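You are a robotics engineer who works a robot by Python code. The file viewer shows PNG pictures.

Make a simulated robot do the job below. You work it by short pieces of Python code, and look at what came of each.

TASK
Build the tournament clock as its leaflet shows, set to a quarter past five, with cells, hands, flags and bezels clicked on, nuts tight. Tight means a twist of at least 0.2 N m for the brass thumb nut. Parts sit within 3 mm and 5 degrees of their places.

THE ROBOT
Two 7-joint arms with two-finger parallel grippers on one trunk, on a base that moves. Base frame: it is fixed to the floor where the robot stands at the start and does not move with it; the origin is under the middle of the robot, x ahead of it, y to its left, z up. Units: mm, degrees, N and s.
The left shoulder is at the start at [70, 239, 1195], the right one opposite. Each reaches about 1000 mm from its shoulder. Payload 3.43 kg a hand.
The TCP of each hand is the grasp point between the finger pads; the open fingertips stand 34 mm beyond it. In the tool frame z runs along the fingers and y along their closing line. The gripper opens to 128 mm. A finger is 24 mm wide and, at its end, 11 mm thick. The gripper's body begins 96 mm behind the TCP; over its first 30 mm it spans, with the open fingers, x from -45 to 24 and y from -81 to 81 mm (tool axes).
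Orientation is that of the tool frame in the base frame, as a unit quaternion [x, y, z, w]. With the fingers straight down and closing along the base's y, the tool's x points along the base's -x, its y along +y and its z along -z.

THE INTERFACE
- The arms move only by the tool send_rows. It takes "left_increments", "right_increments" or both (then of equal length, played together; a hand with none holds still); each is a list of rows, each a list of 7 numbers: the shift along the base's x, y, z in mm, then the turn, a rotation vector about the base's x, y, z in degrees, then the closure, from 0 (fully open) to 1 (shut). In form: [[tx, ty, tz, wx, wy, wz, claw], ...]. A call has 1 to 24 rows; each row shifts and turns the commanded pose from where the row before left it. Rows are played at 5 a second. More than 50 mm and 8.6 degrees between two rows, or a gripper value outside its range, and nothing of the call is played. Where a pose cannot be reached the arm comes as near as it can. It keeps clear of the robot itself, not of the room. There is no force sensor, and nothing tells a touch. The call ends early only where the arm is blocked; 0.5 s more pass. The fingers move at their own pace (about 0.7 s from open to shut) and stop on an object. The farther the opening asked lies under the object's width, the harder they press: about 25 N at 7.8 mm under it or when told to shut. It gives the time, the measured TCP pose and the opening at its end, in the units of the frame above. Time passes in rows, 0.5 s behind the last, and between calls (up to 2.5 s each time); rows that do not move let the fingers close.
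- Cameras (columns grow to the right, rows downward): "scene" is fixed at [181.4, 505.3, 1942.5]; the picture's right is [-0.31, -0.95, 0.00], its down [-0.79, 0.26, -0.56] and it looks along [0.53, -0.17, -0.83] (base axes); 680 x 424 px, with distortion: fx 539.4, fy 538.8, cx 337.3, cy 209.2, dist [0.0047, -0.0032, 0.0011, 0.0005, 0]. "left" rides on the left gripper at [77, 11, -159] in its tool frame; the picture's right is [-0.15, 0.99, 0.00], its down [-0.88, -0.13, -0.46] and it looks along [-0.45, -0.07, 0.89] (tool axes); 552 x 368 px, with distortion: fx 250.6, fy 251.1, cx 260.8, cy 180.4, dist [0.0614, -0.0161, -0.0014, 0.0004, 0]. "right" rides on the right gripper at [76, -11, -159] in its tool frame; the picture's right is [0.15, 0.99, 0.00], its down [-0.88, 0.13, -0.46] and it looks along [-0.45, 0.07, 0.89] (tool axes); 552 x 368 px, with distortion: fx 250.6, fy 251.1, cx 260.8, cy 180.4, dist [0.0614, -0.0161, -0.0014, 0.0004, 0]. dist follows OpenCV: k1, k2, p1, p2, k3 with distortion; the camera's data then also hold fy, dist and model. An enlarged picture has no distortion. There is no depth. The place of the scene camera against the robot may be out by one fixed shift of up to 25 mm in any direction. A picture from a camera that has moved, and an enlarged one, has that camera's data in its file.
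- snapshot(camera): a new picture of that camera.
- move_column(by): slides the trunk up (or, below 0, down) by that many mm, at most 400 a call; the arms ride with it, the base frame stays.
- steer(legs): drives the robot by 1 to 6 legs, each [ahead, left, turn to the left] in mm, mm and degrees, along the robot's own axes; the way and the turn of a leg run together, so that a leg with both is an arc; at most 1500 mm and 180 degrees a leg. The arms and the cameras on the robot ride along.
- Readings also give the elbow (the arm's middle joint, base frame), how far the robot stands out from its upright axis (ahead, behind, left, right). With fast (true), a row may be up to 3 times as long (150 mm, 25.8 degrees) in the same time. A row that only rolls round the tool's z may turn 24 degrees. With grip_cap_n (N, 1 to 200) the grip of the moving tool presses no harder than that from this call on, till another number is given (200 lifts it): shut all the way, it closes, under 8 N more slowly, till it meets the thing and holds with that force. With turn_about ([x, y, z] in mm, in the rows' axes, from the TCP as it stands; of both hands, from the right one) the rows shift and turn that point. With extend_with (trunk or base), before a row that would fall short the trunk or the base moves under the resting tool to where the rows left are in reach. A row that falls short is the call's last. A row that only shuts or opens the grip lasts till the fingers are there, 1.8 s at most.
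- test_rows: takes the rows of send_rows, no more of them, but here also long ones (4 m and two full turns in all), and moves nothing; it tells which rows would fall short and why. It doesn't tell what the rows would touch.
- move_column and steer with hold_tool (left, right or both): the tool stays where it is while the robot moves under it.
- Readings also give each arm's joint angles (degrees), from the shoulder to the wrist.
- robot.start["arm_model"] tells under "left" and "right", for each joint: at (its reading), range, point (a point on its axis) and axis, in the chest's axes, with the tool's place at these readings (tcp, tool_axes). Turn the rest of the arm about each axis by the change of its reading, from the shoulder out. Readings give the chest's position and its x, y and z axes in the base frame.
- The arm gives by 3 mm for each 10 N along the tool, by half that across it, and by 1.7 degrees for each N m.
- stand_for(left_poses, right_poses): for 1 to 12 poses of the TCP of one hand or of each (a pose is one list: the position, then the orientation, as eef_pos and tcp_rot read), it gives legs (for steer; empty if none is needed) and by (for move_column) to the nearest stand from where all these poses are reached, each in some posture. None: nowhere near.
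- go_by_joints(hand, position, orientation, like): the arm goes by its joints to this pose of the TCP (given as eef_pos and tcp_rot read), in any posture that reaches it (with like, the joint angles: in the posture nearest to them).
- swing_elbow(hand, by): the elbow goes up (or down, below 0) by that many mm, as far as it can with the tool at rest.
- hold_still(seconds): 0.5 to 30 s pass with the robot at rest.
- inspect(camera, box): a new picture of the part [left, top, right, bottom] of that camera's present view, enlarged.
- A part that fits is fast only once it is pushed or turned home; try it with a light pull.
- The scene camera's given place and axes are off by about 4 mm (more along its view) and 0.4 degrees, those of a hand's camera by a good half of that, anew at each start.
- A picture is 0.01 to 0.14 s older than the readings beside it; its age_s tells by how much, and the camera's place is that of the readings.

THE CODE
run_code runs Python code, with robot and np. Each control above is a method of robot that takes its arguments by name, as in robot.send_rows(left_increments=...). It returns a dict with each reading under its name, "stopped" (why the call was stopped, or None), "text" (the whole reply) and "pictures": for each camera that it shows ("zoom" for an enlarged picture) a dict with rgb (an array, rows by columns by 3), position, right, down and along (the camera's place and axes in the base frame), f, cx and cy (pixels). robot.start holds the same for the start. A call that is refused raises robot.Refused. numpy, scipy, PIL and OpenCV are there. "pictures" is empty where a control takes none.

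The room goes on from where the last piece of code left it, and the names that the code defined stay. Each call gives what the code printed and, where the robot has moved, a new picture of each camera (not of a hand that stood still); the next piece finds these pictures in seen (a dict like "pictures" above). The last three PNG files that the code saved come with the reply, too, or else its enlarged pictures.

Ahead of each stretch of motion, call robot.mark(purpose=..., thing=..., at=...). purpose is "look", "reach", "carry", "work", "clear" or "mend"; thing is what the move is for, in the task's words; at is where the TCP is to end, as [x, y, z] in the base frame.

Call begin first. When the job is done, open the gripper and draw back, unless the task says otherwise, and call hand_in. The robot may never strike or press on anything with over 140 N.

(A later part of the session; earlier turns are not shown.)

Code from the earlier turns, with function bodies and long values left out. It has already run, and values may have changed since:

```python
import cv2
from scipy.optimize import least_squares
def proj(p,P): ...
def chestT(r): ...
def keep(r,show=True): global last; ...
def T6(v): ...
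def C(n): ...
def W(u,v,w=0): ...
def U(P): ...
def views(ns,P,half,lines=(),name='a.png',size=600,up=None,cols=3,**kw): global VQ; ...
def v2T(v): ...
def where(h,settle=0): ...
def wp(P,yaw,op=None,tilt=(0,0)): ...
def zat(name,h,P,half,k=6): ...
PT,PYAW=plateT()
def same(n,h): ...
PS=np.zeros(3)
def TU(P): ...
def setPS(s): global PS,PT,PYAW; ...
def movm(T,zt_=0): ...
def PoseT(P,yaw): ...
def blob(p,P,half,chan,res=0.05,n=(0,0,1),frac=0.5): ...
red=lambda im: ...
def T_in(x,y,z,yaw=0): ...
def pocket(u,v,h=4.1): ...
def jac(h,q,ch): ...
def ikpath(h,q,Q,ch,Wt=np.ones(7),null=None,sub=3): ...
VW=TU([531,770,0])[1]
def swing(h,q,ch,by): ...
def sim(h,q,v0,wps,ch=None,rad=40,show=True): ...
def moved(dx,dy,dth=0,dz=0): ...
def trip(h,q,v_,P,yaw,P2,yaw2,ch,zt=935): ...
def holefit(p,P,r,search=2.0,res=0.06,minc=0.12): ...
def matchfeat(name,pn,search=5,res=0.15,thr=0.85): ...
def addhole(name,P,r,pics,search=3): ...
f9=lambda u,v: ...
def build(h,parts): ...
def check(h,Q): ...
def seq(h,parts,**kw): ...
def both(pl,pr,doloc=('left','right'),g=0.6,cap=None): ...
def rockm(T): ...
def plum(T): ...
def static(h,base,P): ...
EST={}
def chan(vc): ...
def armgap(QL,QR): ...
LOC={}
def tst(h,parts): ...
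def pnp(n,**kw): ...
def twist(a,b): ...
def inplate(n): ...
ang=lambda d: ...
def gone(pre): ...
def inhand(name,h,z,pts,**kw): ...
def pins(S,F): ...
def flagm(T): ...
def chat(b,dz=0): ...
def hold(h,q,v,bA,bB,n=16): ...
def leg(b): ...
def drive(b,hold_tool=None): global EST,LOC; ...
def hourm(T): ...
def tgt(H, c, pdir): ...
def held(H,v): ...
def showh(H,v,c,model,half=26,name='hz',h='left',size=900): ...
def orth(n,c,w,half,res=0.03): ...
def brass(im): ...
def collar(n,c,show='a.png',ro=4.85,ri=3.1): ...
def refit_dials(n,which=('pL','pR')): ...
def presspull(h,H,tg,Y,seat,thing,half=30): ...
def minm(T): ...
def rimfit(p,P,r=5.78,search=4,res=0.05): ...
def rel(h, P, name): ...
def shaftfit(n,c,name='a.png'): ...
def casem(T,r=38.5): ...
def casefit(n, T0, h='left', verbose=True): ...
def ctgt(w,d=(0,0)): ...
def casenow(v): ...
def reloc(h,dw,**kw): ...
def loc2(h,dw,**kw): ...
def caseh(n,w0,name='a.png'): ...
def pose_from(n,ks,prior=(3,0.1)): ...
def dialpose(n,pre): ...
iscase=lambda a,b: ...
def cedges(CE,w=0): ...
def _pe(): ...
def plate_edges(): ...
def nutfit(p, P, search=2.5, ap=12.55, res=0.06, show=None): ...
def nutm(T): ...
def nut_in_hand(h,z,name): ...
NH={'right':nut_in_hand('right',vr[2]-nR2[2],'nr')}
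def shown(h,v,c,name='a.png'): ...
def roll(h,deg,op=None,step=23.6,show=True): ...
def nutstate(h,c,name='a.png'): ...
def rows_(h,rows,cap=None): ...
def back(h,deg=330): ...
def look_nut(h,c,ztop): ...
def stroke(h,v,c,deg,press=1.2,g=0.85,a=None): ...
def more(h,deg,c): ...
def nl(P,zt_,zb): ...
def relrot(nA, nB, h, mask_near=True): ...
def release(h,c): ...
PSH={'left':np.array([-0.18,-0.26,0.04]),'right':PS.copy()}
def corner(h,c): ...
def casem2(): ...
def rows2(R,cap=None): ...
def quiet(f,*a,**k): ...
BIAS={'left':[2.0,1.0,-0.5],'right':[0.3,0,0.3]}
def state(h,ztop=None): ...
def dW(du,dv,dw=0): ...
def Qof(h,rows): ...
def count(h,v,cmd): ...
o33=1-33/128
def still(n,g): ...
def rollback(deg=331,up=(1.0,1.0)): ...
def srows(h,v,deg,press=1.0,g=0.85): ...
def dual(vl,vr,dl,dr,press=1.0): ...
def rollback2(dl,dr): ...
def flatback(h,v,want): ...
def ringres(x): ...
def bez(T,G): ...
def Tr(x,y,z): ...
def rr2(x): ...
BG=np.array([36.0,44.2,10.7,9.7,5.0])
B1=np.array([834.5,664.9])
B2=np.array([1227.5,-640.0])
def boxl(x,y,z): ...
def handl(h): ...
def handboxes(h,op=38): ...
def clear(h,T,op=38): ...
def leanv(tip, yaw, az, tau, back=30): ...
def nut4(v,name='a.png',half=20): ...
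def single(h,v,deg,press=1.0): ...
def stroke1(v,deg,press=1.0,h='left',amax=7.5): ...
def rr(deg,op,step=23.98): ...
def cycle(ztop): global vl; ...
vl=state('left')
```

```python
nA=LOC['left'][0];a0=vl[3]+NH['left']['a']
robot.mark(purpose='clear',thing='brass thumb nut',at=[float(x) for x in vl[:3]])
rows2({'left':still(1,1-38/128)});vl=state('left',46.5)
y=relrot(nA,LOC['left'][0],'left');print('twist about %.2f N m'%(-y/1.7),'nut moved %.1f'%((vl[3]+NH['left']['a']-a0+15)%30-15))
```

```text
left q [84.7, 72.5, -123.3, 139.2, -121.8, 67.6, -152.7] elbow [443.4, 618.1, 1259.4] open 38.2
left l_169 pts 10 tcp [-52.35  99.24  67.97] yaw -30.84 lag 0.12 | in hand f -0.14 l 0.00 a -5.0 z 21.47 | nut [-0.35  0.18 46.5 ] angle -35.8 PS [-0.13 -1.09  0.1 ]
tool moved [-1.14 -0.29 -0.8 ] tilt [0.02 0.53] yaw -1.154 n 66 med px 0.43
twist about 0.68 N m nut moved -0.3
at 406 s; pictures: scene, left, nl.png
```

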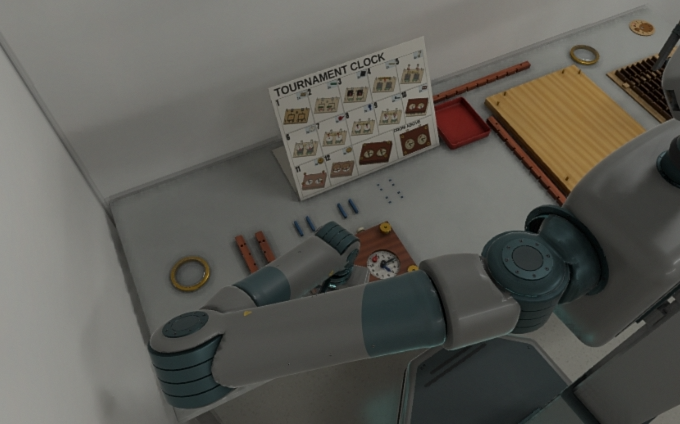

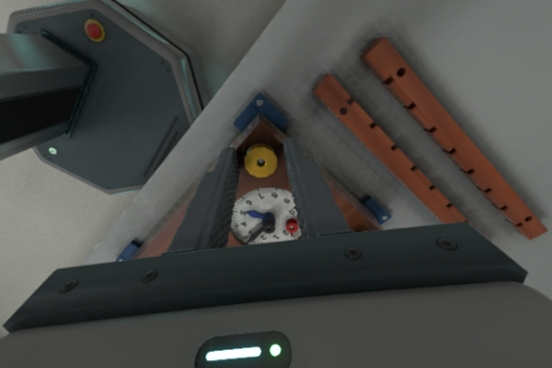

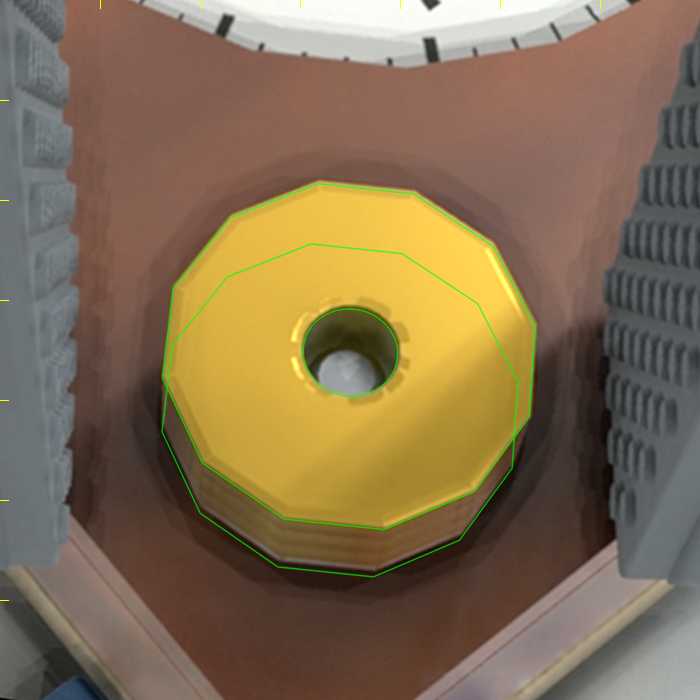

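```python
def sampler(p):
    im=p['rgb'].astype(np.float32);b=cv2.GaussianBlur((im[...,1]-im[...,2])/(im[...,1]+im[...,2]+10),(0,0),0.8);ok=(im.sum(2)>0)
    ok=cv2.erode(ok.astype(np.uint8),np.ones((7,7),np.uint8)).astype(np.float32)
    def S(P):
        uv=proj(p,P.reshape(-1,3)).reshape(*P.shape[:-1],2).astype(np.float32)
        return cv2.remap(b,uv[...,0],uv[...,1],cv2.INTER_LINEAR),cv2.remap(ok,uv[...,0],uv[...,1],cv2.INTER_LINEAR),uv
    return S
def ringpts(p,T,G,span=2.0,step=3,minc=0.12):
    # silhouette points of the bezel: list of (kind, uv)
    S=sampler(p);ri,ro,ht,hot,hob=G;c=np.linalg.inv(T)@[*p['position'],1];th=np.radians(np.arange(0,360,step));out=[]
    e=np.c_[np.cos(th),np.sin(th)];f=e@c[:2];t=np.arange(-span,span+1e-6,0.04)
    for kind,r,z,sel,sg in(('ob',ro,hob,f>ro+4,1),('ot',ro,hot,f<ro-4,1),('it',ri,ht,f>ri+4,-1),('ib',ri,0,f<ri-4,-1)):
        if not sel.any(): continue
        P=np.concatenate([e[sel][:,None,:]*(r+sg*t)[None,:,None],np.full((sel.sum(),len(t),1),z)],2)@T[:3,:3].T+T[:3,3]
        pr,ok,uv=S(P);g=-np.gradient(cv2.GaussianBlur(pr,(0,0),sigmaX=3,sigmaY=0.01),axis=1)
        for i in range(len(pr)):
            j=g[i].argmax()
            if ok[i].min()<0.99 or j<8 or j>len(t)-9: continue
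            k=20;hi=pr[i,max(0,j-k):max(1,j-k+8)].mean();lo=pr[i,min(len(t)-1,j+k-8):j+k].mean()
            if hi-lo<minc or hi<0.18: continue
            w=np.clip(g[i]-0.6*g[i,j],0,None)*(np.abs(np.arange(len(t))-j)<15);jj=(w*np.arange(len(t))).sum()/w.sum()
            out.append((kind,np.array([np.interp(jj,np.arange(len(t)),uv[i,:,a]) for a in(0,1)])))
    return out
def ringerr(p,T,G,E,bias=0):
    ri,ro,ht,hot,hob=G;D=dict(ob=(ro+bias,hob),ot=(ro+bias,hot),it=(ri-bias,ht),ib=(ri-bias,0));Ti=np.linalg.inv(T)
    uv=np.array([x for _,x in E]);r,z=np.array([D[k] for k,_ in E]).T;o=(Ti@[*p['position'],1])[:3]
    d=(np.outer((uv[:,0]-p['cx'])/p['f'],p['right'])+np.outer((uv[:,1]-p['cy'])/p['f'],p['down'])+p['along'])@T[:3,:3]
    X=o+d*((z-o[2])/d[:,2])[:,None];return np.hypot(X[:,0],X[:,1])-r
where('right');zat('rB2','right',[*B2,806],55);zat('sB1','scene',[*B1,806],55);zat('sB2','scene',[*B2,806],55)
NS=[('B1a',B1),('B1b',B1),('B1c',B1),('sB1',B1),('sB2',B2),('Rfar',B2),('rB2',B2)];PC={n:C(n) for n,_ in NS}
print({k:PC['sB1'][k] for k in('f','cx','cy')},[k for k in PC['sB1']])
X={n:np.r_[c,800.6] for n,c in NS};G=BG.copy()
for it,span in enumerate((4,2,1.5)):
    E={n:ringpts(PC[n],Tr(*X[n]),G,span) for n,_ in NS}
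    def res(x):
        o=[]
        for i,(n,_) in enumerate(NS):
            s=n[0]=='s';o+=[ringerr(PC[n],Tr(*x[7+3*i:10+3*i]),x[:5],E[n],x[5] if s else x[6])/(0.3 if s or n=='Rfar' else 0.15),[(x[9+3*i]-800.6)/(0.2 if s else 0.4)]]
        return np.r_[np.concatenate(o),x[5:7]/0.05]
    r=least_squares(res,np.r_[G,0,0,np.concatenate([X[n] for n,_ in NS])],loss='cauchy');G=r.x[:5];X={n:r.x[7+3*i:10+3*i] for i,(n,_) in enumerate(NS)}
print(G,r.x[5:7]);
for n,_ in NS:
    e_=ringerr(PC[n],Tr(*X[n]),G,E[n]);k=np.array([a for a,_ in E[n]]);print(n,X[n],{a:(int((k==a).sum()),round(float(np.median(e_[k==a])),2)) for a in set(k)},'mad %.2f'%np.median(np.abs(e_)))
```

```text
{'f': 3236.3999999999996, 'cx': 1223.0, 'cy': -172.0} ['position', 'right', 'down', 'along', 'rgb', 'f', 'cx', 'cy', 'cam', 'rd']
[35.86 43.88 10.53  9.62  4.41] [ 0.03 -0.03]
B1a [834.07 664.93 801.07] {np.str_('ot'): (31, -0.03), np.str_('ib'): (8, -0.09), np.str_('ob'): (47, -0.02), np.str_('it'): (53, 0.0)} mad 0.05
B1b [834.17 664.92 801.52] {np.str_('ot'): (78, 0.02), np.str_('ib'): (10, 0.63), np.str_('ob'): (36, -0.92), np.str_('it'): (42, 0.01)} mad 0.09
B1c [834.17 664.91 801.47] {np.str_('ot'): (77, 0.01), np.str_('ib'): (9, 0.57), np.str_('ob'): (30, -0.87), np.str_('it'): (43, 0.0)} mad 0.08
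sB1 [834.12 664.89 800.59] {np.str_('ot'): (62, 0.05), np.str_('ib'): (12, 0.33), np.str_('ob'): (57, -0.07), np.str_('it'): (58, -0.1)} mad 0.13
sB2 [1227.79 -638.76  800.58] {np.str_('ot'): (34, 0.05), np.str_('ib'): (6, 0.04), np.str_('ob'): (55, -0.04), np.str_('it'): (56, -0.02)} mad 0.20
Rfar [1227.24 -639.92  800.62] {np.str_('ot'): (64, -0.04), np.str_('ib'): (12, 0.22), np.str_('ob'): (56, -0.15), np.str_('it'): (47, 0.13)} mad 0.09
rB2 [1224.93 -640.74  801.06] {np.str_('ot'): (65, -0.04), np.str_('ib'): (29, 0.02), np.str_('ob'): (50, -0.04), np.str_('it'): (55, 0.04)} mad 0.05
at 406 s; pictures: 3776_zoom.png, 3777_zoom.png, 3778_zoom.png
```

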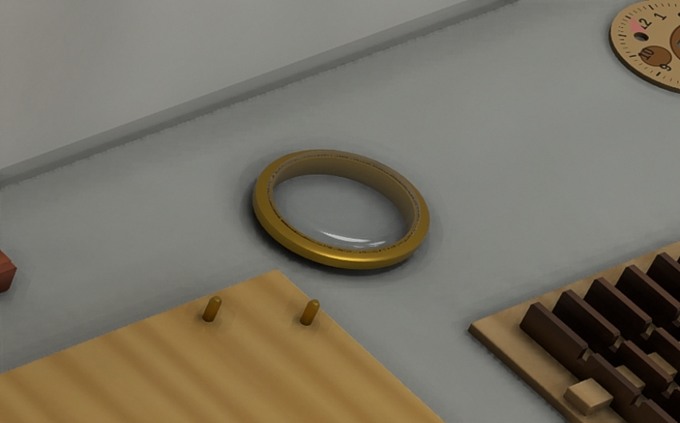

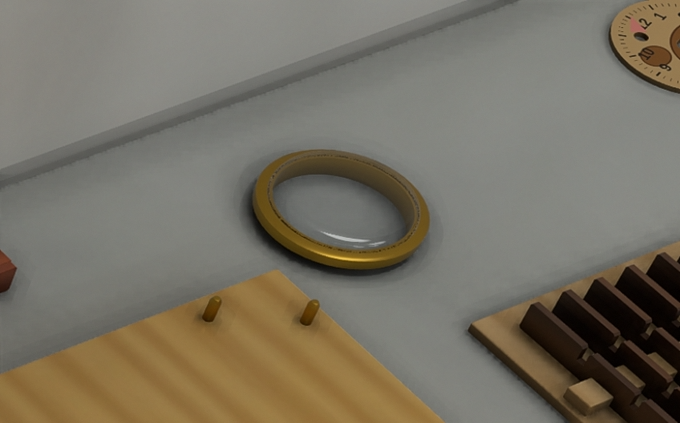

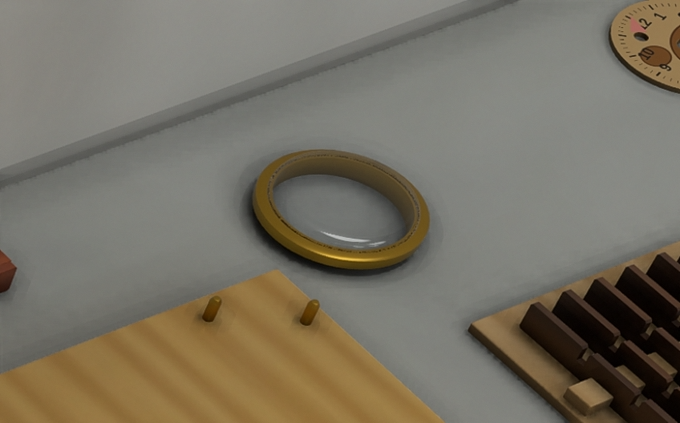

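```python
BG=np.array([35.95,43.95,10.5,9.6,4.5]);B1=np.array([834.15,664.9]);B2=np.array([1227.4,-639.8])
e=EST['left'];hv=[B1[0]+1,B1[1],864]
P1=[([wp(e[:3]+[0,0,42],e[3],38),wp([B1[0]-25,B1[1]-35,905],-8,104),wp(hv,-5,104)],dict(rad=30))]
tst('left',P1);Q=build('left',P1);print(np.round(Q[:5],1))
robot.mark(purpose='reach',thing='bezel',at=[834,665,840])
v=seq('left',P1,doloc=False)
def ringfit(p,T,tilt=False,span=(4,1.5),sz=3.0,show=True):
    G=BG
    for sp in span:
        E=ringpts(p,T,G,sp,step=2);E=[x for x in E if x[0]!='ib'];E2=[('ot' if k=='ob' else k,u) for k,u in E]
        def res(x):
            Tx=T@T6(np.r_[x[:5],0]);a=ringerr(p,Tx,G,E);b=ringerr(p,Tx,G,E2)
            return np.r_[np.where(np.abs(a)<np.abs(b),a,b)/0.1,x[2]/sz,x[3:5]/(3 if tilt else 0.01)]
        r=least_squares(res,np.zeros(5),loss='cauchy');T=T@T6(np.r_[r.x,0])
    if show: print('ring n',len(E),'mad %.3f'%(np.median(np.abs(r.fun))*0.1),'sd',np.sqrt(np.diag(np.linalg.inv(r.jac.T@r.jac))).round(2))
    return T
zat('b1','left',[*B1,806],55,k=4);p=C('b1');T=ringfit(p,Tr(*B1,800.6));print(T[:3,3],'from TCP',T[:3,3]-v[:3])
views(['b1'],T[:3,3]+[0,0,6],56,bez(T,BG),size=900,name='a.png')
```

```text
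left predicted q [-1166.   120.  1133.    80.   -82.    57.  -184.] elbow [ 535.  598. 1288.] wall min 52 tightest j1 -1446
left hand would fall short: row 7, 8, 9, 10, 11 (row 7: joint 3, 7 at its end (1 is at the shoulder); short by 28.0 mm and 2.0 degrees; another posture of the arm reaches the last pose; with extend_with the robot looks for a place from which the rows are in re
[[629.9 374.5 877.6 -31.    0.    0.   38. ]
 [629.9 374.5 885.2 -31.    0.    0.   38. ]
 [632.1 377.7 907.2 -30.7   0.    0.   38.8]
 [651.6 405.5 917.9 -28.2   0.    0.   46. ]
 [676.9 441.5 915.8 -24.9   0.    0.   55.3]]
left predicted q [-1166.   120.  1133.    80.   -82.    57.  -184.] elbow [ 535.  598. 1288.] wall min 52 tightest j1 -1446
NOT MOVED: left hand would fall short: row 7, 8, 9, 10, 11 (row 7: joint 3, 7 at its end (1 is at the shoulder); short by 28.0 mm and 2.0 degrees; another posture of the arm reaches the last pose; with extend_with the robot looks for a place from which the rows are in reach)
Traceback (most recent call last):
  File "code259", line 18, in <module>
    zat('b1','left',[*B1,806],55,k=4);p=C('b1');T=ringfit(p,Tr(*B1,800.6));print(T[:3,3],'from TCP',T[:3,3]-v[:3])
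                                                  ~~~~~~~^^^^^^^^^^^^^^^^^
  File "code259", line 15, in ringfit
    r=least_squares(res,np.zeros(5),loss='cauchy');T=T@T6(np.r_[r.x,0])
  File "code259", line 13, in res
    Tx=T@T6(np.r_[x[:5],0]);a=ringerr(p,Tx,G,E);b=ringerr(p,Tx,G,E2)
                              ~~~~~~~^^^^^^^^^^
  File "code258", line 27, in ringerr
    uv=np.array([x for _,x in E]);r,z=np.array([D[k] for k,_ in E]).T;o=(Ti@[*p['position'],1])[:3]
                                  ^^^
ValueError: not enough values to unpack (expected 2, got 0)
at 406 s; pictures: scene, 3782_zoom.png, 3783_zoom.png, 3784_zoom.png
```

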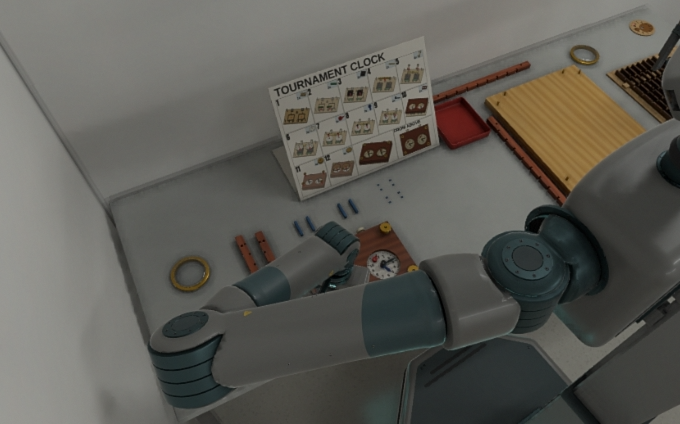

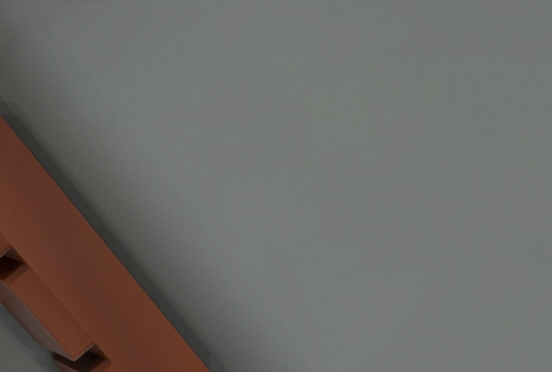

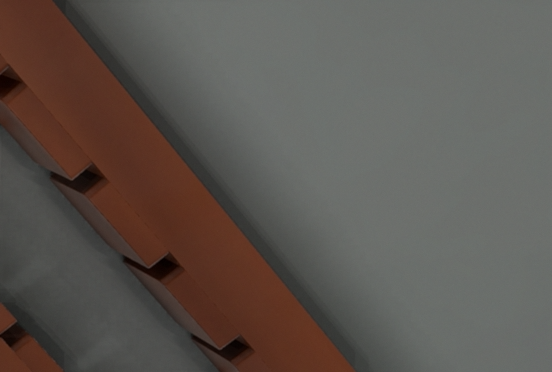

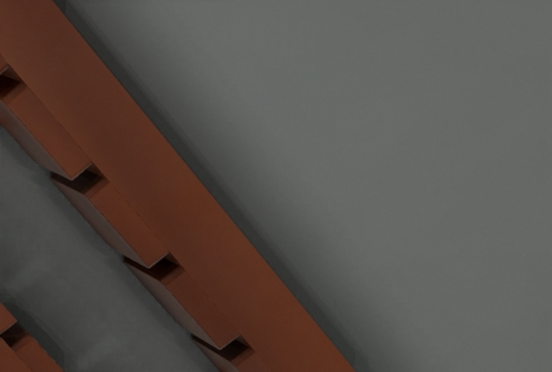

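```python
P1=[([wp(e[:3]+[0,0,42],e[3],38),wp([B1[0]-20,B1[1]-30,900],38,104),wp(hv,45,104)],dict(rad=30))]
tst('left',P1);Q=build('left',P1);o=ikpath('left',last['left_joint angles'],Q,chestT(last),sub=2)
for q,ps in o: print(q.round(0),ps[3].round(0),round(VW-TU(ps[3])[1]-81))
```

```text
left predicted q [  84.   60. -114.   70.  -82.   62. -142.] elbow [ 539.  595. 1255.] wall min 52 tightest j4 3
every row is in reach
[  86.   73. -123.  140. -120.   68. -153.] [ 439.  616. 1264.] 58
[  89.   75. -121.  141. -116.   71. -154.] [ 428.  617. 1274.] 55
[  91.   76. -120.  136. -111.   70. -154.] [ 419.  618. 1279.] 53
[  92.   77. -119.  130. -108.   69. -153.] [ 418.  618. 1281.] 52
[  92.   76. -118.  124. -105.   68. -151.] [ 422.  618. 1282.] 53
[  92.   75. -117.  118. -102.   67. -149.] [ 429.  617. 1283.] 55
[  92.   74. -117.  111.  -99.   67. -147.] [ 440.  617. 1283.] 57
[  92.   72. -116.  104.  -96.   66. -145.] [ 453.  615. 1283.] 60
[  91.   70. -115.   96.  -92.   66. -144.] [ 470.  613. 1282.] 65
[  90.   67. -115.   88.  -89.   65. -142.] [ 489.  609. 1279.] 71
[  88.   63. -114.   79.  -85.   64. -141.] [ 515.  603. 1271.] 82
[  85.   61. -114.   72.  -83.   63. -142.] [ 533.  597. 1260.] 90
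[  84.   60. -114.   70.  -82.   62. -142.] [ 539.  595. 1255.] 94
at 406 s; pictures: scene
```

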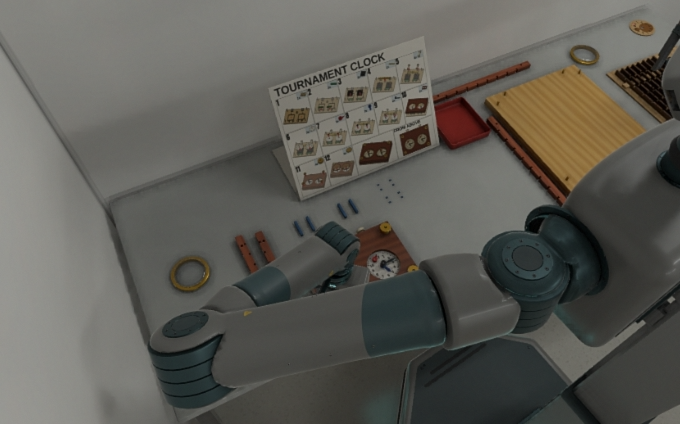

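```python
robot.mark(purpose='reach',thing='bezel',at=[834,665,840])
v=seq('left',P1,doloc=False)
if v is not None:
    zat('b1','left',[*B1,806],55,k=4);p=C('b1');T=ringfit(p,Tr(*B1,800.6),span=(6,3,1.5));print(T[:3,3],'from TCP',T[:3,3]-v[:3])
    views(['b1'],T[:3,3]+[0,0,6],56,bez(T,BG),size=900,name='a.png')
```

```text
left predicted q [  84.   60. -114.   70.  -82.   62. -142.] elbow [ 539.  595. 1255.] wall min 52 tightest j4 3
left at [835.36 665.18 864.05  45.4   -0.46  -0.01] plate [193.89 355.34  53.11] open 103.4 elbow [538.4, 596.5, 1253.2] q [83.9, 60.3, -113.1, 70.2, -82.2, 62.3, -141.8]
13 rows; miss(plate axes) [ 0.25  0.24  0.05  0.4  -0.46 -0.01]
ring n 231 mad 0.054 sd [0.02 0.02 0.05 0.01 0.01]
[834.81 664.66 801.01] from TCP [ -0.56  -0.52 -63.04]
at 410 s; pictures: scene, left, a.png
```

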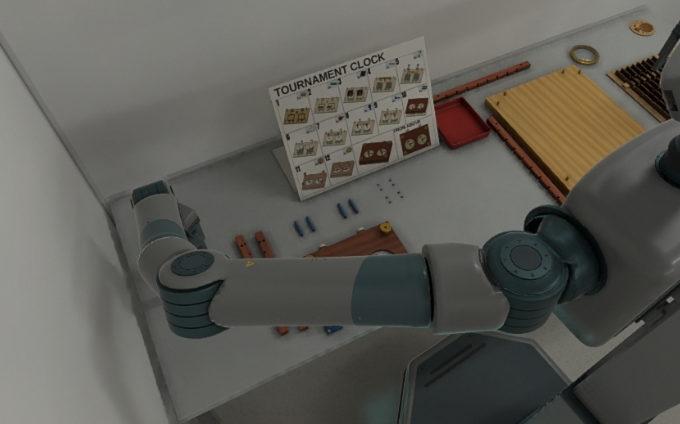

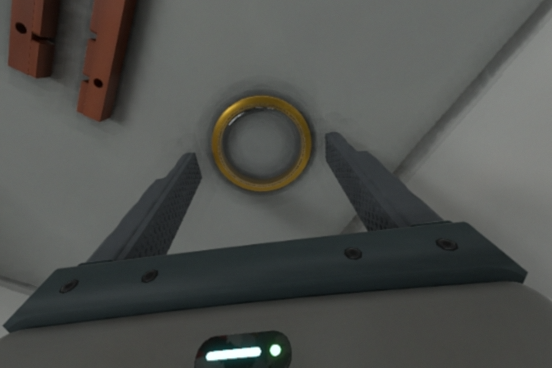

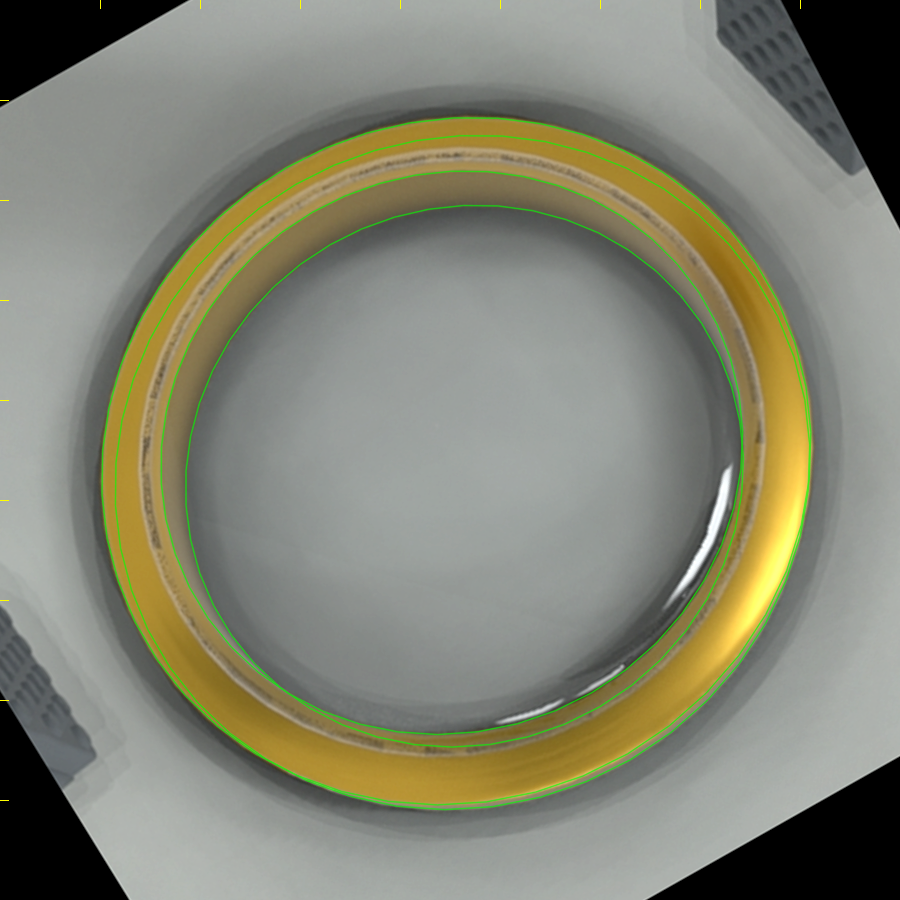

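```python
print('tilt seen',np.degrees(ringfit(p,T,tilt=True)[:2,2]))
e=EST['left'];print(e,v)
tg=e[:3]+(T[:3,3]+[0,0,39.5]-v[:3])
v=seq('left',[([wp(tg,45,100,tilt=e[4:6]-0.8*v[4:6])],dict(n=3))],doloc=False,contact=True)
def bezel(h,v,T0,tilt=False,name='a.png',span=(3,1.5),n='b1',fix=False):
    zat(n,h,T0[:3,3]+[0,0,6],54,k=4)
    if fix: same(n,h)
    p=C(n);T=ringfit(p,T0,tilt=tilt,span=span);H=np.linalg.inv(v2T(v))@T
    print('bezel',T[:3,3],'plate',U(T[:3,3]),'lean',np.degrees(T[:2,2]),'in tool',H[:3,3],'lean in tool',np.degrees(H[:2,2]))
    views([n],T[:3,3]+[0,0,6],56,bez(T,BG),size=900,name=name);return T,H
T,H=bezel('left',v,T)
```

```text
ring n 231 mad 0.055 sd [0.03 0.02 0.08 0.1  0.1 ]
tilt seen [-0.01  0.24]
[835.2  664.97 864.01  45.1   -0.12  -0.  ] [835.36 665.18 864.05  45.4   -0.46  -0.01]
left at [833.29 666.73 842.25  45.44   0.2   -0.07] plate [192.07 357.18  31.31] open 100.5 elbow [540.8, 595.3, 1243.6] q [81.4, 59.3, -113.1, 68.8, -82.7, 59.8, -141.7]
3 rows; miss(plate axes) [-1.    2.46  1.78  0.44 -0.06 -0.07]
ring n 232 mad 0.054 sd [0.03 0.02 0.07 0.01 0.08]
bezel [833.12 666.34 802.27] plate [191.84 356.82  -8.68] lean [0.5  0.01] in tool [ 0.53 -0.21 39.98] lean in tool [-0.55 -0.26]
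at 411 s; pictures: scene, left, a.png
```

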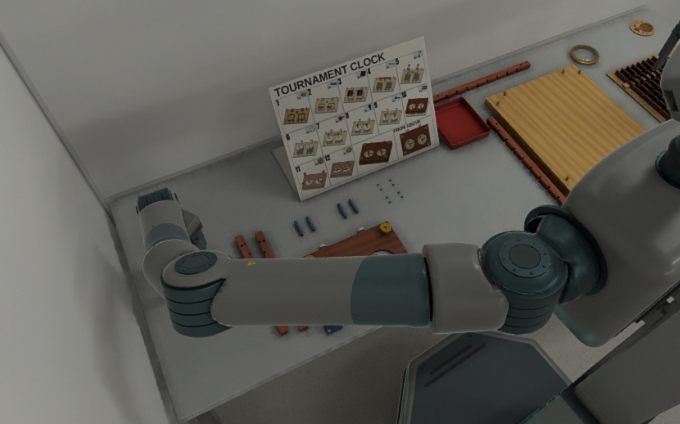

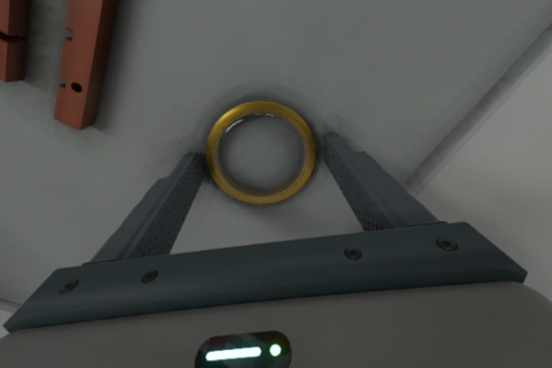

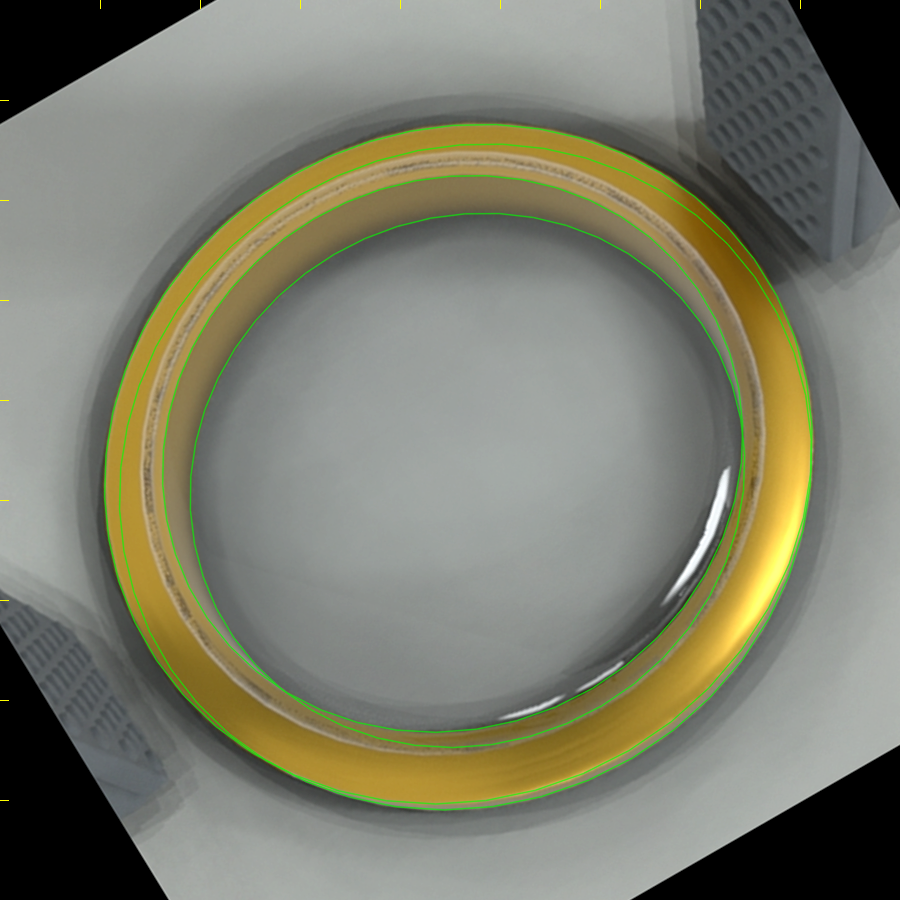

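```python
rows_('left',[[0,0,-0.6,0,0,0,1-95/128],[0,0,0,0,0,0,1-95/128],[0,0,0,0,0,0,1]],cap=25);v=where('left')
T,H=bezel('left',v,T,tilt=True);print(last['left_gripper_width'])
```

```text
left at [834.22 666.03 842.17  45.35   0.23  -0.05] plate [192.89 356.36  31.22] open 87.1 elbow [540.8, 595.3, 1243.6] q [81.5, 59.3, -113.1, 68.9, -82.8, 60.0, -141.6]
ring n 232 mad 0.049 sd [0.04 0.02 0.09 0.09 0.09]
bezel [833.62 665.55 803.21] plate [192.22 355.97  -7.74] lean [ 0.47 -0.08] in tool [ 0.9   0.   38.96] lean in tool [-0.47 -0.26]
87.1
at 413 s; pictures: scene, left, a.png
```

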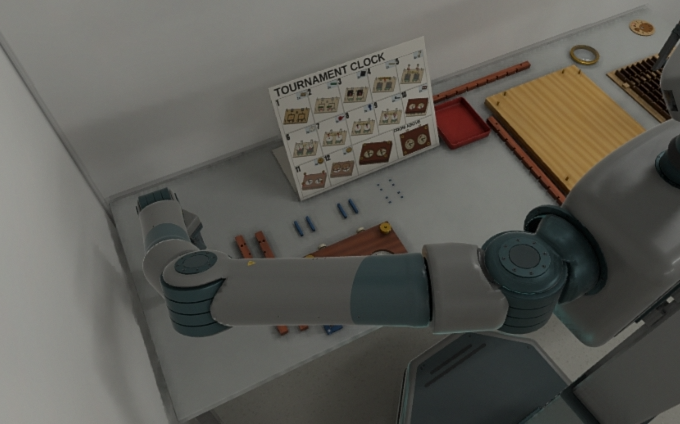

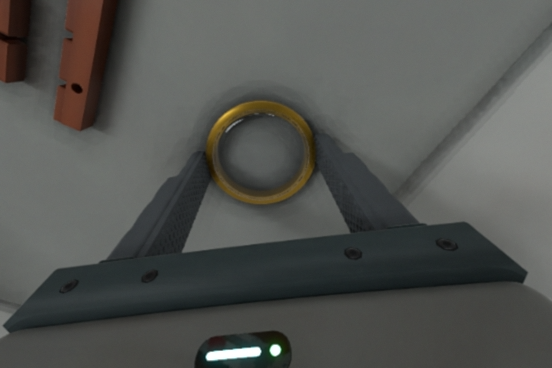

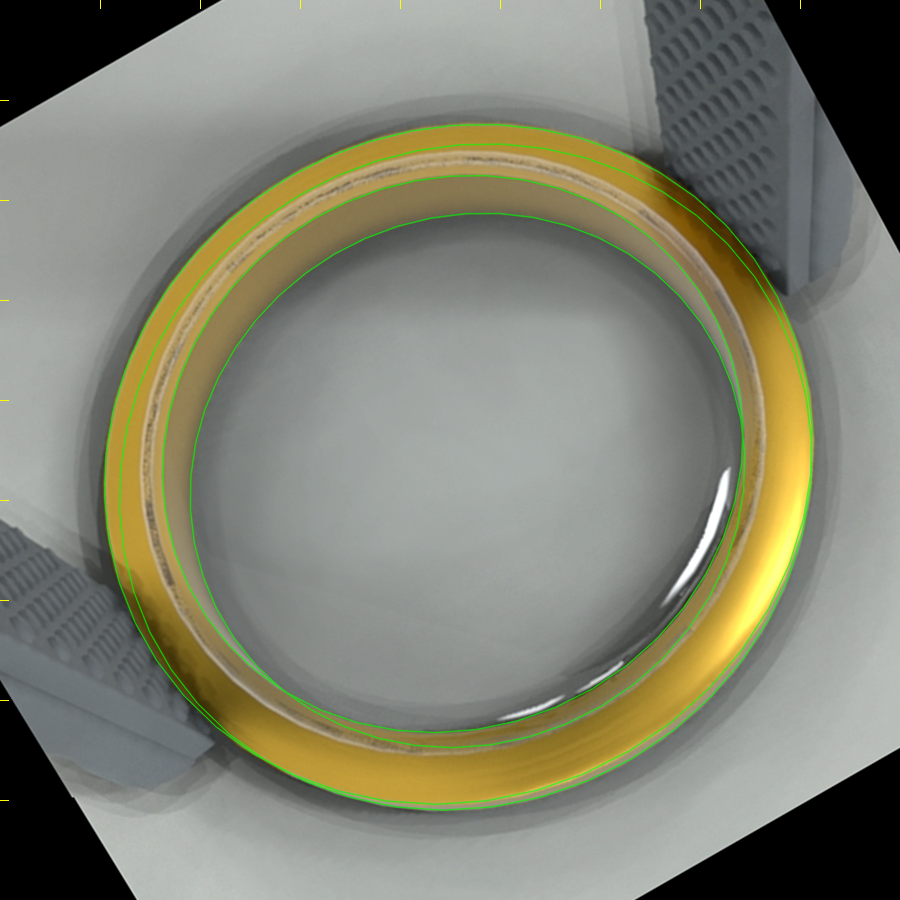

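```python
def winpts(p,c,span=2.0,step=2):
    im=p['rgb'].astype(np.float32);R,Gc,B=im[...,0],im[...,1],im[...,2]
    red=cv2.GaussianBlur((R-Gc)/(R+Gc+10),(0,0),0.8);yel=cv2.GaussianBlur((Gc-B)/(Gc+B+10),(0,0),0.8);lum=cv2.GaussianBlur(Gc,(0,0),0.8)
    cam=U(p['position'])[:2]-c;th=np.radians(np.arange(0,360,step));e=np.c_[np.cos(th),np.sin(th)];f=e@cam;t=np.arange(-span,span+1e-6,0.04);out=[]
    for z,sel in((29.7,f>40),(23.7,f<34)):
        for ee in e[sel]:
            P=np.c_[c+ee*(38.7+t)[:,None],z+0*t]@PT[:3,:3].T+PT[:3,3];uv=proj(p,P).astype(np.float32)
            if uv.min()<3 or uv[:,0].max()>im.shape[1]-4 or uv[:,1].max()>im.shape[0]-4: continue
            s=lambda a:cv2.remap(a,uv[None,:,0],uv[None,:,1],cv2.INTER_LINEAR)[0]
            r_,y_,l_=s(red),s(yel),s(lum)
            if r_[-12:].mean()<0.12 or y_.max()>0.25 or r_[:12].mean()>0.06 or l_[:20].min()<1.25*l_[-12:].mean(): continue
            g=-np.gradient(l_);j=g.argmax()
            if j<6 or j>len(t)-7: continue
            w=np.clip(g-0.6*g[j],0,None)*(np.abs(np.arange(len(t))-j)<12);tt=(w*t).sum()/w.sum();out.append([*(c+ee*(38.7+tt)),z])
    return np.array(out).reshape(-1,3)
def polyres(X,c,ap,ph):
    d=X[:,:2]-c;a=np.arctan2(d[:,1],d[:,0])-np.radians(ph);a=(a+np.pi/20)%(np.pi/10)-np.pi/20;return np.linalg.norm(d,axis=1)*np.cos(a)-ap
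PSk=PS.copy()
for n,c in(('l_155',52.2),('l_156',52.2),('l_157',52.2),('l_158',52.2),('l_152',52.2),('l_148',52.2),('r_151',-52.2),('r_153',-52.2),('r_149',-52.2),('r_154',-52.2),('r_145',-52.2),('r_141',-52.2)):
    setPS(PSH['left' if n[0]=='l' else 'right']);quiet(pnp,n);c=np.array([0,c]);X=winpts(C(n),c)
    if len(X)<20: print(n,len(X));continue
    r=min((least_squares(lambda x:polyres(X,x[:2],x[2],x[3])/0.05,[*c,38.5,ph],loss='cauchy') for ph in(0,4.5,9,13.5)),key=lambda r:r.cost)
    print(n,'top',(X[:,2]>25).sum(),'bottom',(X[:,2]<25).sum(),r.x,'mad %.2f'%(np.median(np.abs(r.fun))*0.05))
setPS(PSk)
```

```text
l_155 top 56 bottom 53 [-0.16 52.24 38.54  8.92] mad 0.06
l_156 top 56 bottom 54 [-0.17 52.26 38.52  8.95] mad 0.05
l_157 top 54 bottom 52 [-0.2  52.33 38.44  8.98] mad 0.05
l_158 top 0 bottom 99 [-0.11 51.68 38.98  9.64] mad 0.19
l_152 top 60 bottom 39 [ 0.42 52.05 38.42  8.72] mad 0.11
l_148 top 62 bottom 35 [ 0.46 52.24 38.32  9.02] mad 0.10
r_151 top 34 bottom 46 [ -0.06 -50.88  37.56   9.02] mad 0.31
r_153 top 29 bottom 51 [  0.02 -52.81  38.87   8.75] mad 0.46
r_149 top 43 bottom 34 [ -0.22 -51.76  38.19   9.53] mad 0.52
r_154 top 26 bottom 54 [ -0.03 -51.32  37.82   9.23] mad 0.31
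r_145 top 44 bottom 52 [ -0.25 -52.01  38.32   9.13] mad 0.48
r_141 top 46 bottom 60 [ -0.2  -51.96  38.28   9.17] mad 0.45
at 413 s; pictures: none, as the robot has not moved
```

```python
HB={'left':H.copy()};setPS(PSH['left']);e=EST['left'];WL=np.array([0,52.2]);WR=np.array([0,-52.2])
def beztgt(h,c,wb,yaw):
    v=np.r_[0,0,0,yaw,0,0];v[:3]=W(*c,wb)-(v2T(v)@HB[h])[:3,3];return v
vh=beztgt('left',WL,39.5,98.6)
P2=[([wp([e[0]-3,e[1]-6,890],47),wp([790,560,912],62),wp(vh[:3]+[6,14,19],96),wp(vh[:3],98.6)],dict(rad=25))]
Q=build('left',P2);print(np.array([U((v2T(q)@H)[:3,3]) for q in Q]).round(0)[-7:])
robot.mark(purpose='carry',thing='bezel',at=[float(x) for x in beztgt('left',WL,25.2,98.6)[:3]])
v=seq('left',P2,doloc=False)
if v is not None:
    v=loc2('left',BIAS['left']);T,H=bezel('left',v,v2T(v)@HB['left'],tilt=True,fix=True)
```

```text
[[106. 217.  61.]
 [ 82. 180.  61.]
 [ 58. 143.  60.]
 [ 35. 106.  59.]
 [ 13.  73.  57.]
 [  3.  56.  46.]
 [  0.  52.  39.]]
left predicted q [  84.   63. -116.  136. -116.   71.  -18.] elbow [ 520.  603. 1253.] wall min 63 tightest j4 8
left at [686.3  339.5  890.08  98.77  -0.03  -0.  ] plate [-2.98 56.13 79.14] open 87.1 elbow [520.6, 603.6, 1252.4] q [83.3, 62.6, -116.4, 136.0, -116.7, 70.4, -18.0]
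12 rows; miss(plate axes) [-2.98  3.02  0.68  0.17 -0.03 -0.  ]
l_170 pts 11 edge 70 fix [-2.27 -2.02 -1.5  -0.08 -0.13 -0.06] PS [-0.41 -0.54  0.13] res 0.99 tip sd (plate,world) [0.07 0.08 0.11 0.21 0.21 0.11]
tool [688.98 337.23 890.59  98.77   0.05  -0.14] [-0.37 52.92 79.65]
ring n 233 mad 0.075 sd [0.05 0.04 0.14 0.11 0.11]
bezel [689.22 336.11 852.67] plate [-0.3  51.77 41.73] lean [-0.03 -0.03] in tool [ 1.16  0.03 37.92] lean in tool [-0.   -0.11]
at 416 s; pictures: scene, left, a.png
```

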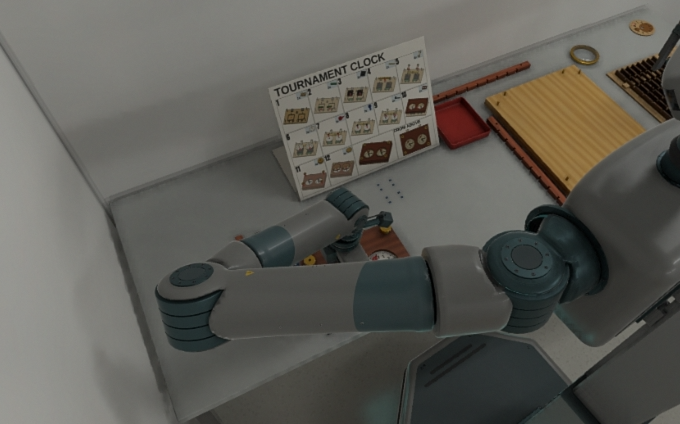

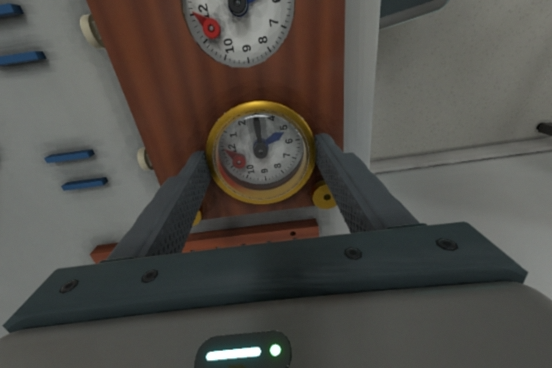

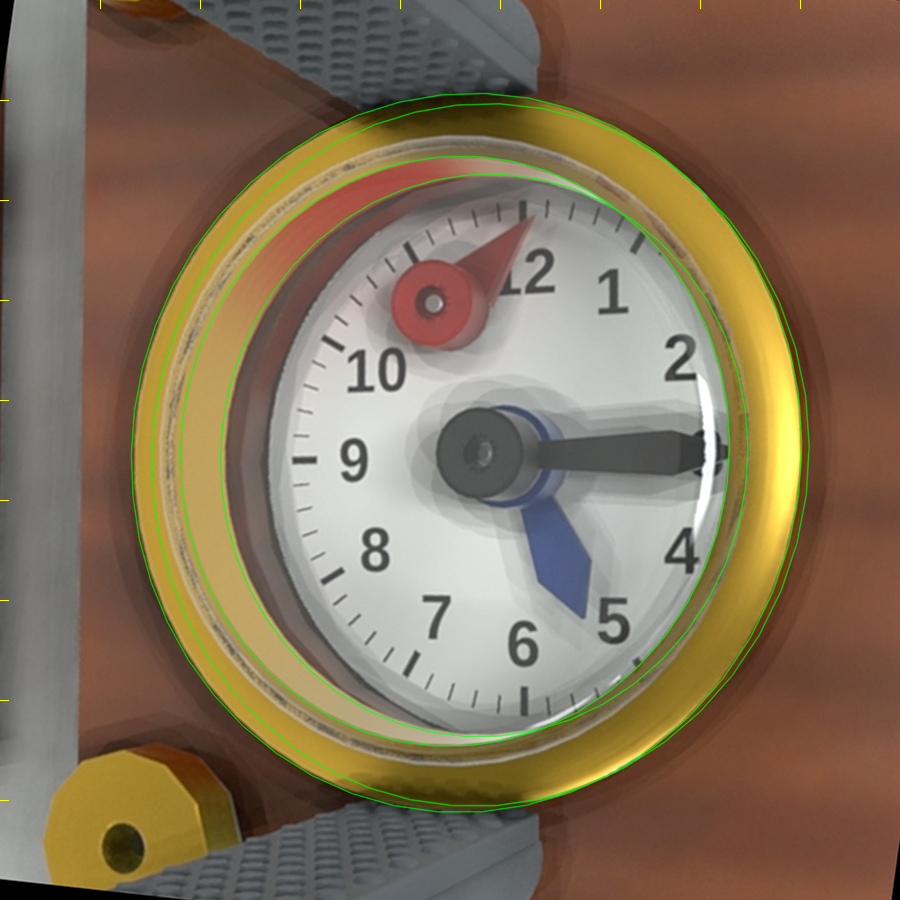

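```python
def bpos(h,v): return U((v2T(v)@HB[h])[:3,3])
b=bpos('left',v);print(b);e=EST['left']
d=np.array(dW(0-b[0],52.3-b[1],31.3-b[2]))
v=seq('left',[([wp(e[:3]+d,98.6,tilt=e[4:6]-0.5*v[4:6])],dict(n=2))],doloc=False,contact=True)
v=loc2('left',BIAS['left']);T,H=bezel('left',v,v2T(v)@HB['left'],tilt=True,fix=True);print('by grip',bpos('left',v))
def winl(c,w=29.7):
    a=np.radians(18*np.arange(21));return [np.c_[c[0]+39*np.cos(a),c[1]+39*np.sin(a),w+0*a]@PT[:3,:3].T+PT[:3,3]]
views(['b1'],W(*WL,30),56,winl(WL)+winl(WL,23.7)+bez(v2T(v)@HB['left'],BG)[:1],size=1000,name='a.png')
```

```text
[-0.27 52.04 40.69]
left at [686.43 338.58 883.27  98.79  -0.11   0.02] plate [-2.68 54.64 72.33] open 87.1 elbow [518.5, 606.1, 1247.0] q [82.3, 62.4, -116.6, 135.3, -117.6, 69.8, -18.1]
2 rows; miss(plate axes) [-2.51  1.07  3.09  0.19 -0.08 -0.05]
l_171 pts 10 edge 70 fix [-2.13 -1.2   0.63 -0.17 -0.12 -0.03] PS [-0.48 -0.45  0.12] res 0.93 tip sd (plate,world) [0.06 0.07 0.1  0.17 0.18 0.1 ]
tool [688.93 338.26 882.39  98.76   0.06  -0.1 ] [-0.2  53.86 71.45]
ring n 233 mad 0.080 sd [0.05 0.04 0.13 0.1  0.11]
bezel [689.17 337.21 844.49] plate [-0.12 52.78 33.54] lean [-0.03  0.05] in tool [ 1.1 -0.  37.9] lean in tool [-0.09 -0.08]
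by grip [-0.12 52.98 32.49]
at 417 s; pictures: scene, left, a.png
```

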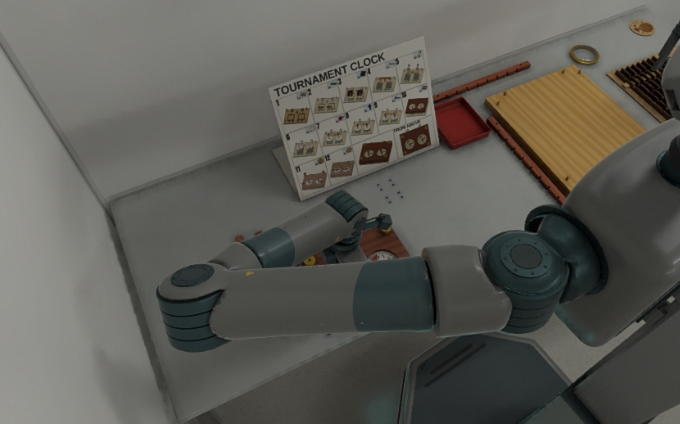

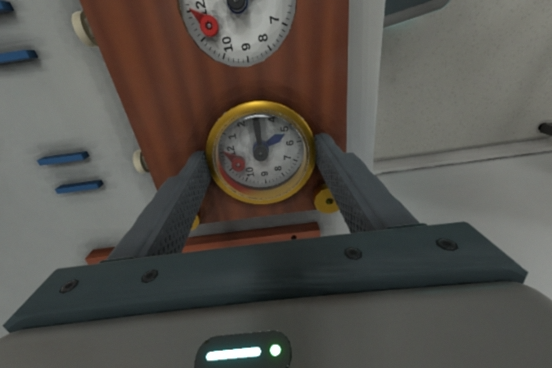

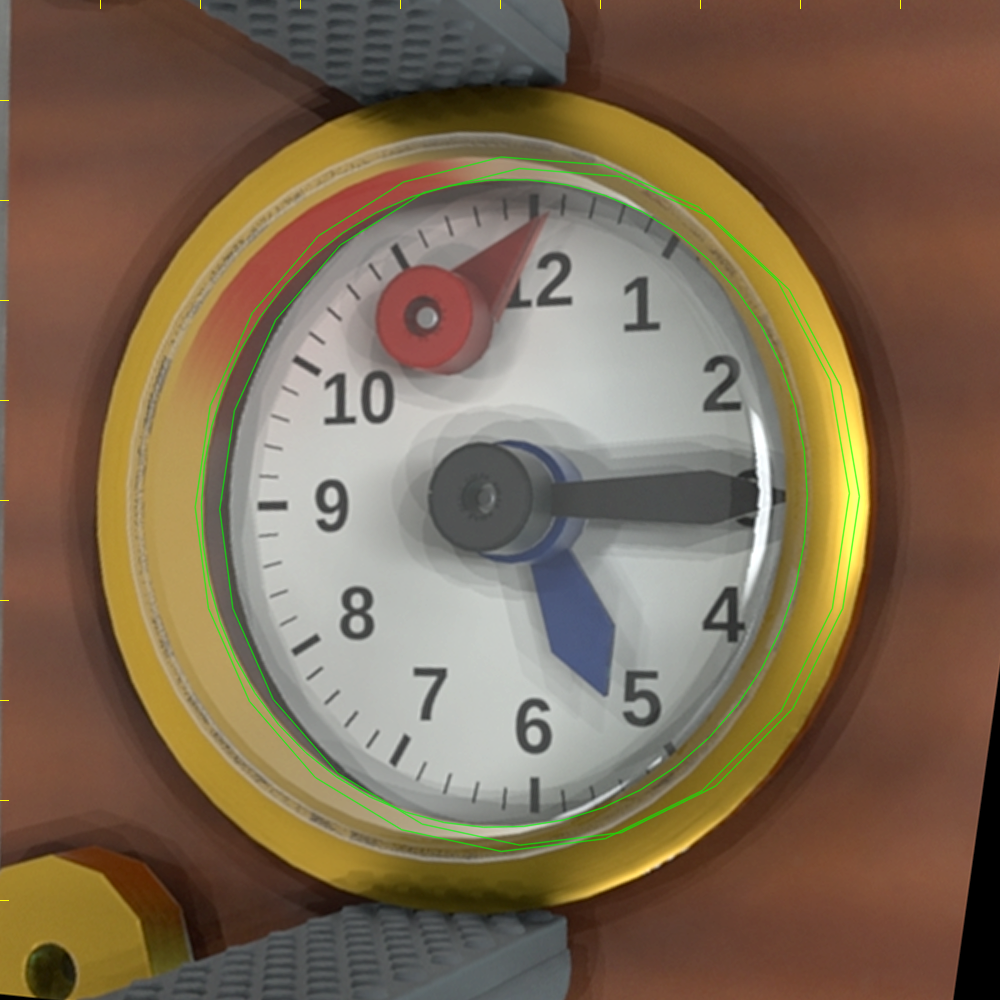

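```python
e=EST['left'];d=np.array(dW(0.1,-0.75,0))
v=seq('left',[([wp(e[:3]+d+[0,0,-1.5],98.6,tilt=e[4:6])],dict(n=1)),([wp(e[:3]+d+[0,0,-4.8],98.6,tilt=e[4:6])],dict(n=2))],doloc=False,contact=True)
v=loc2('left',BIAS['left']);T,H=bezel('left',v,v2T(v)@HB['left'],tilt=True,fix=True);print('by grip',bpos('left',v))
```

```text
left at [688.42 338.06 878.01  98.89  -0.01   0.  ] plate [-0.73 53.73 67.07] open 87.1 elbow [520.2, 600.7, 1244.4] q [81.6, 61.9, -116.6, 134.9, -118.2, 69.5, -17.7]
3 rows; miss(plate axes) [-0.72  1.    2.63  0.29  0.02 -0.07]
l_172 pts 10 edge 68 fix [-0.4  -1.46 -0.28 -0.1  -0.15 -0.02] PS [-0.51 -0.35  0.16] res 0.91 tip sd (plate,world) [0.05 0.07 0.1  0.3  0.32 0.1 ]
tool [689.29 336.91 877.72  98.84   0.09  -0.14] [ 0.02 52.37 66.78]
ring n 231 mad 0.072 sd [0.05 0.04 0.13 0.1  0.11]
bezel [689.55 335.88 839.78] plate [ 0.12 51.3  28.84] lean [-0.08  0.28] in tool [ 1.11  0.   37.94] lean in tool [-0.36 -0.12]
by grip [ 0.13 51.52 27.82]
at 418 s; pictures: scene, left, a.png
```

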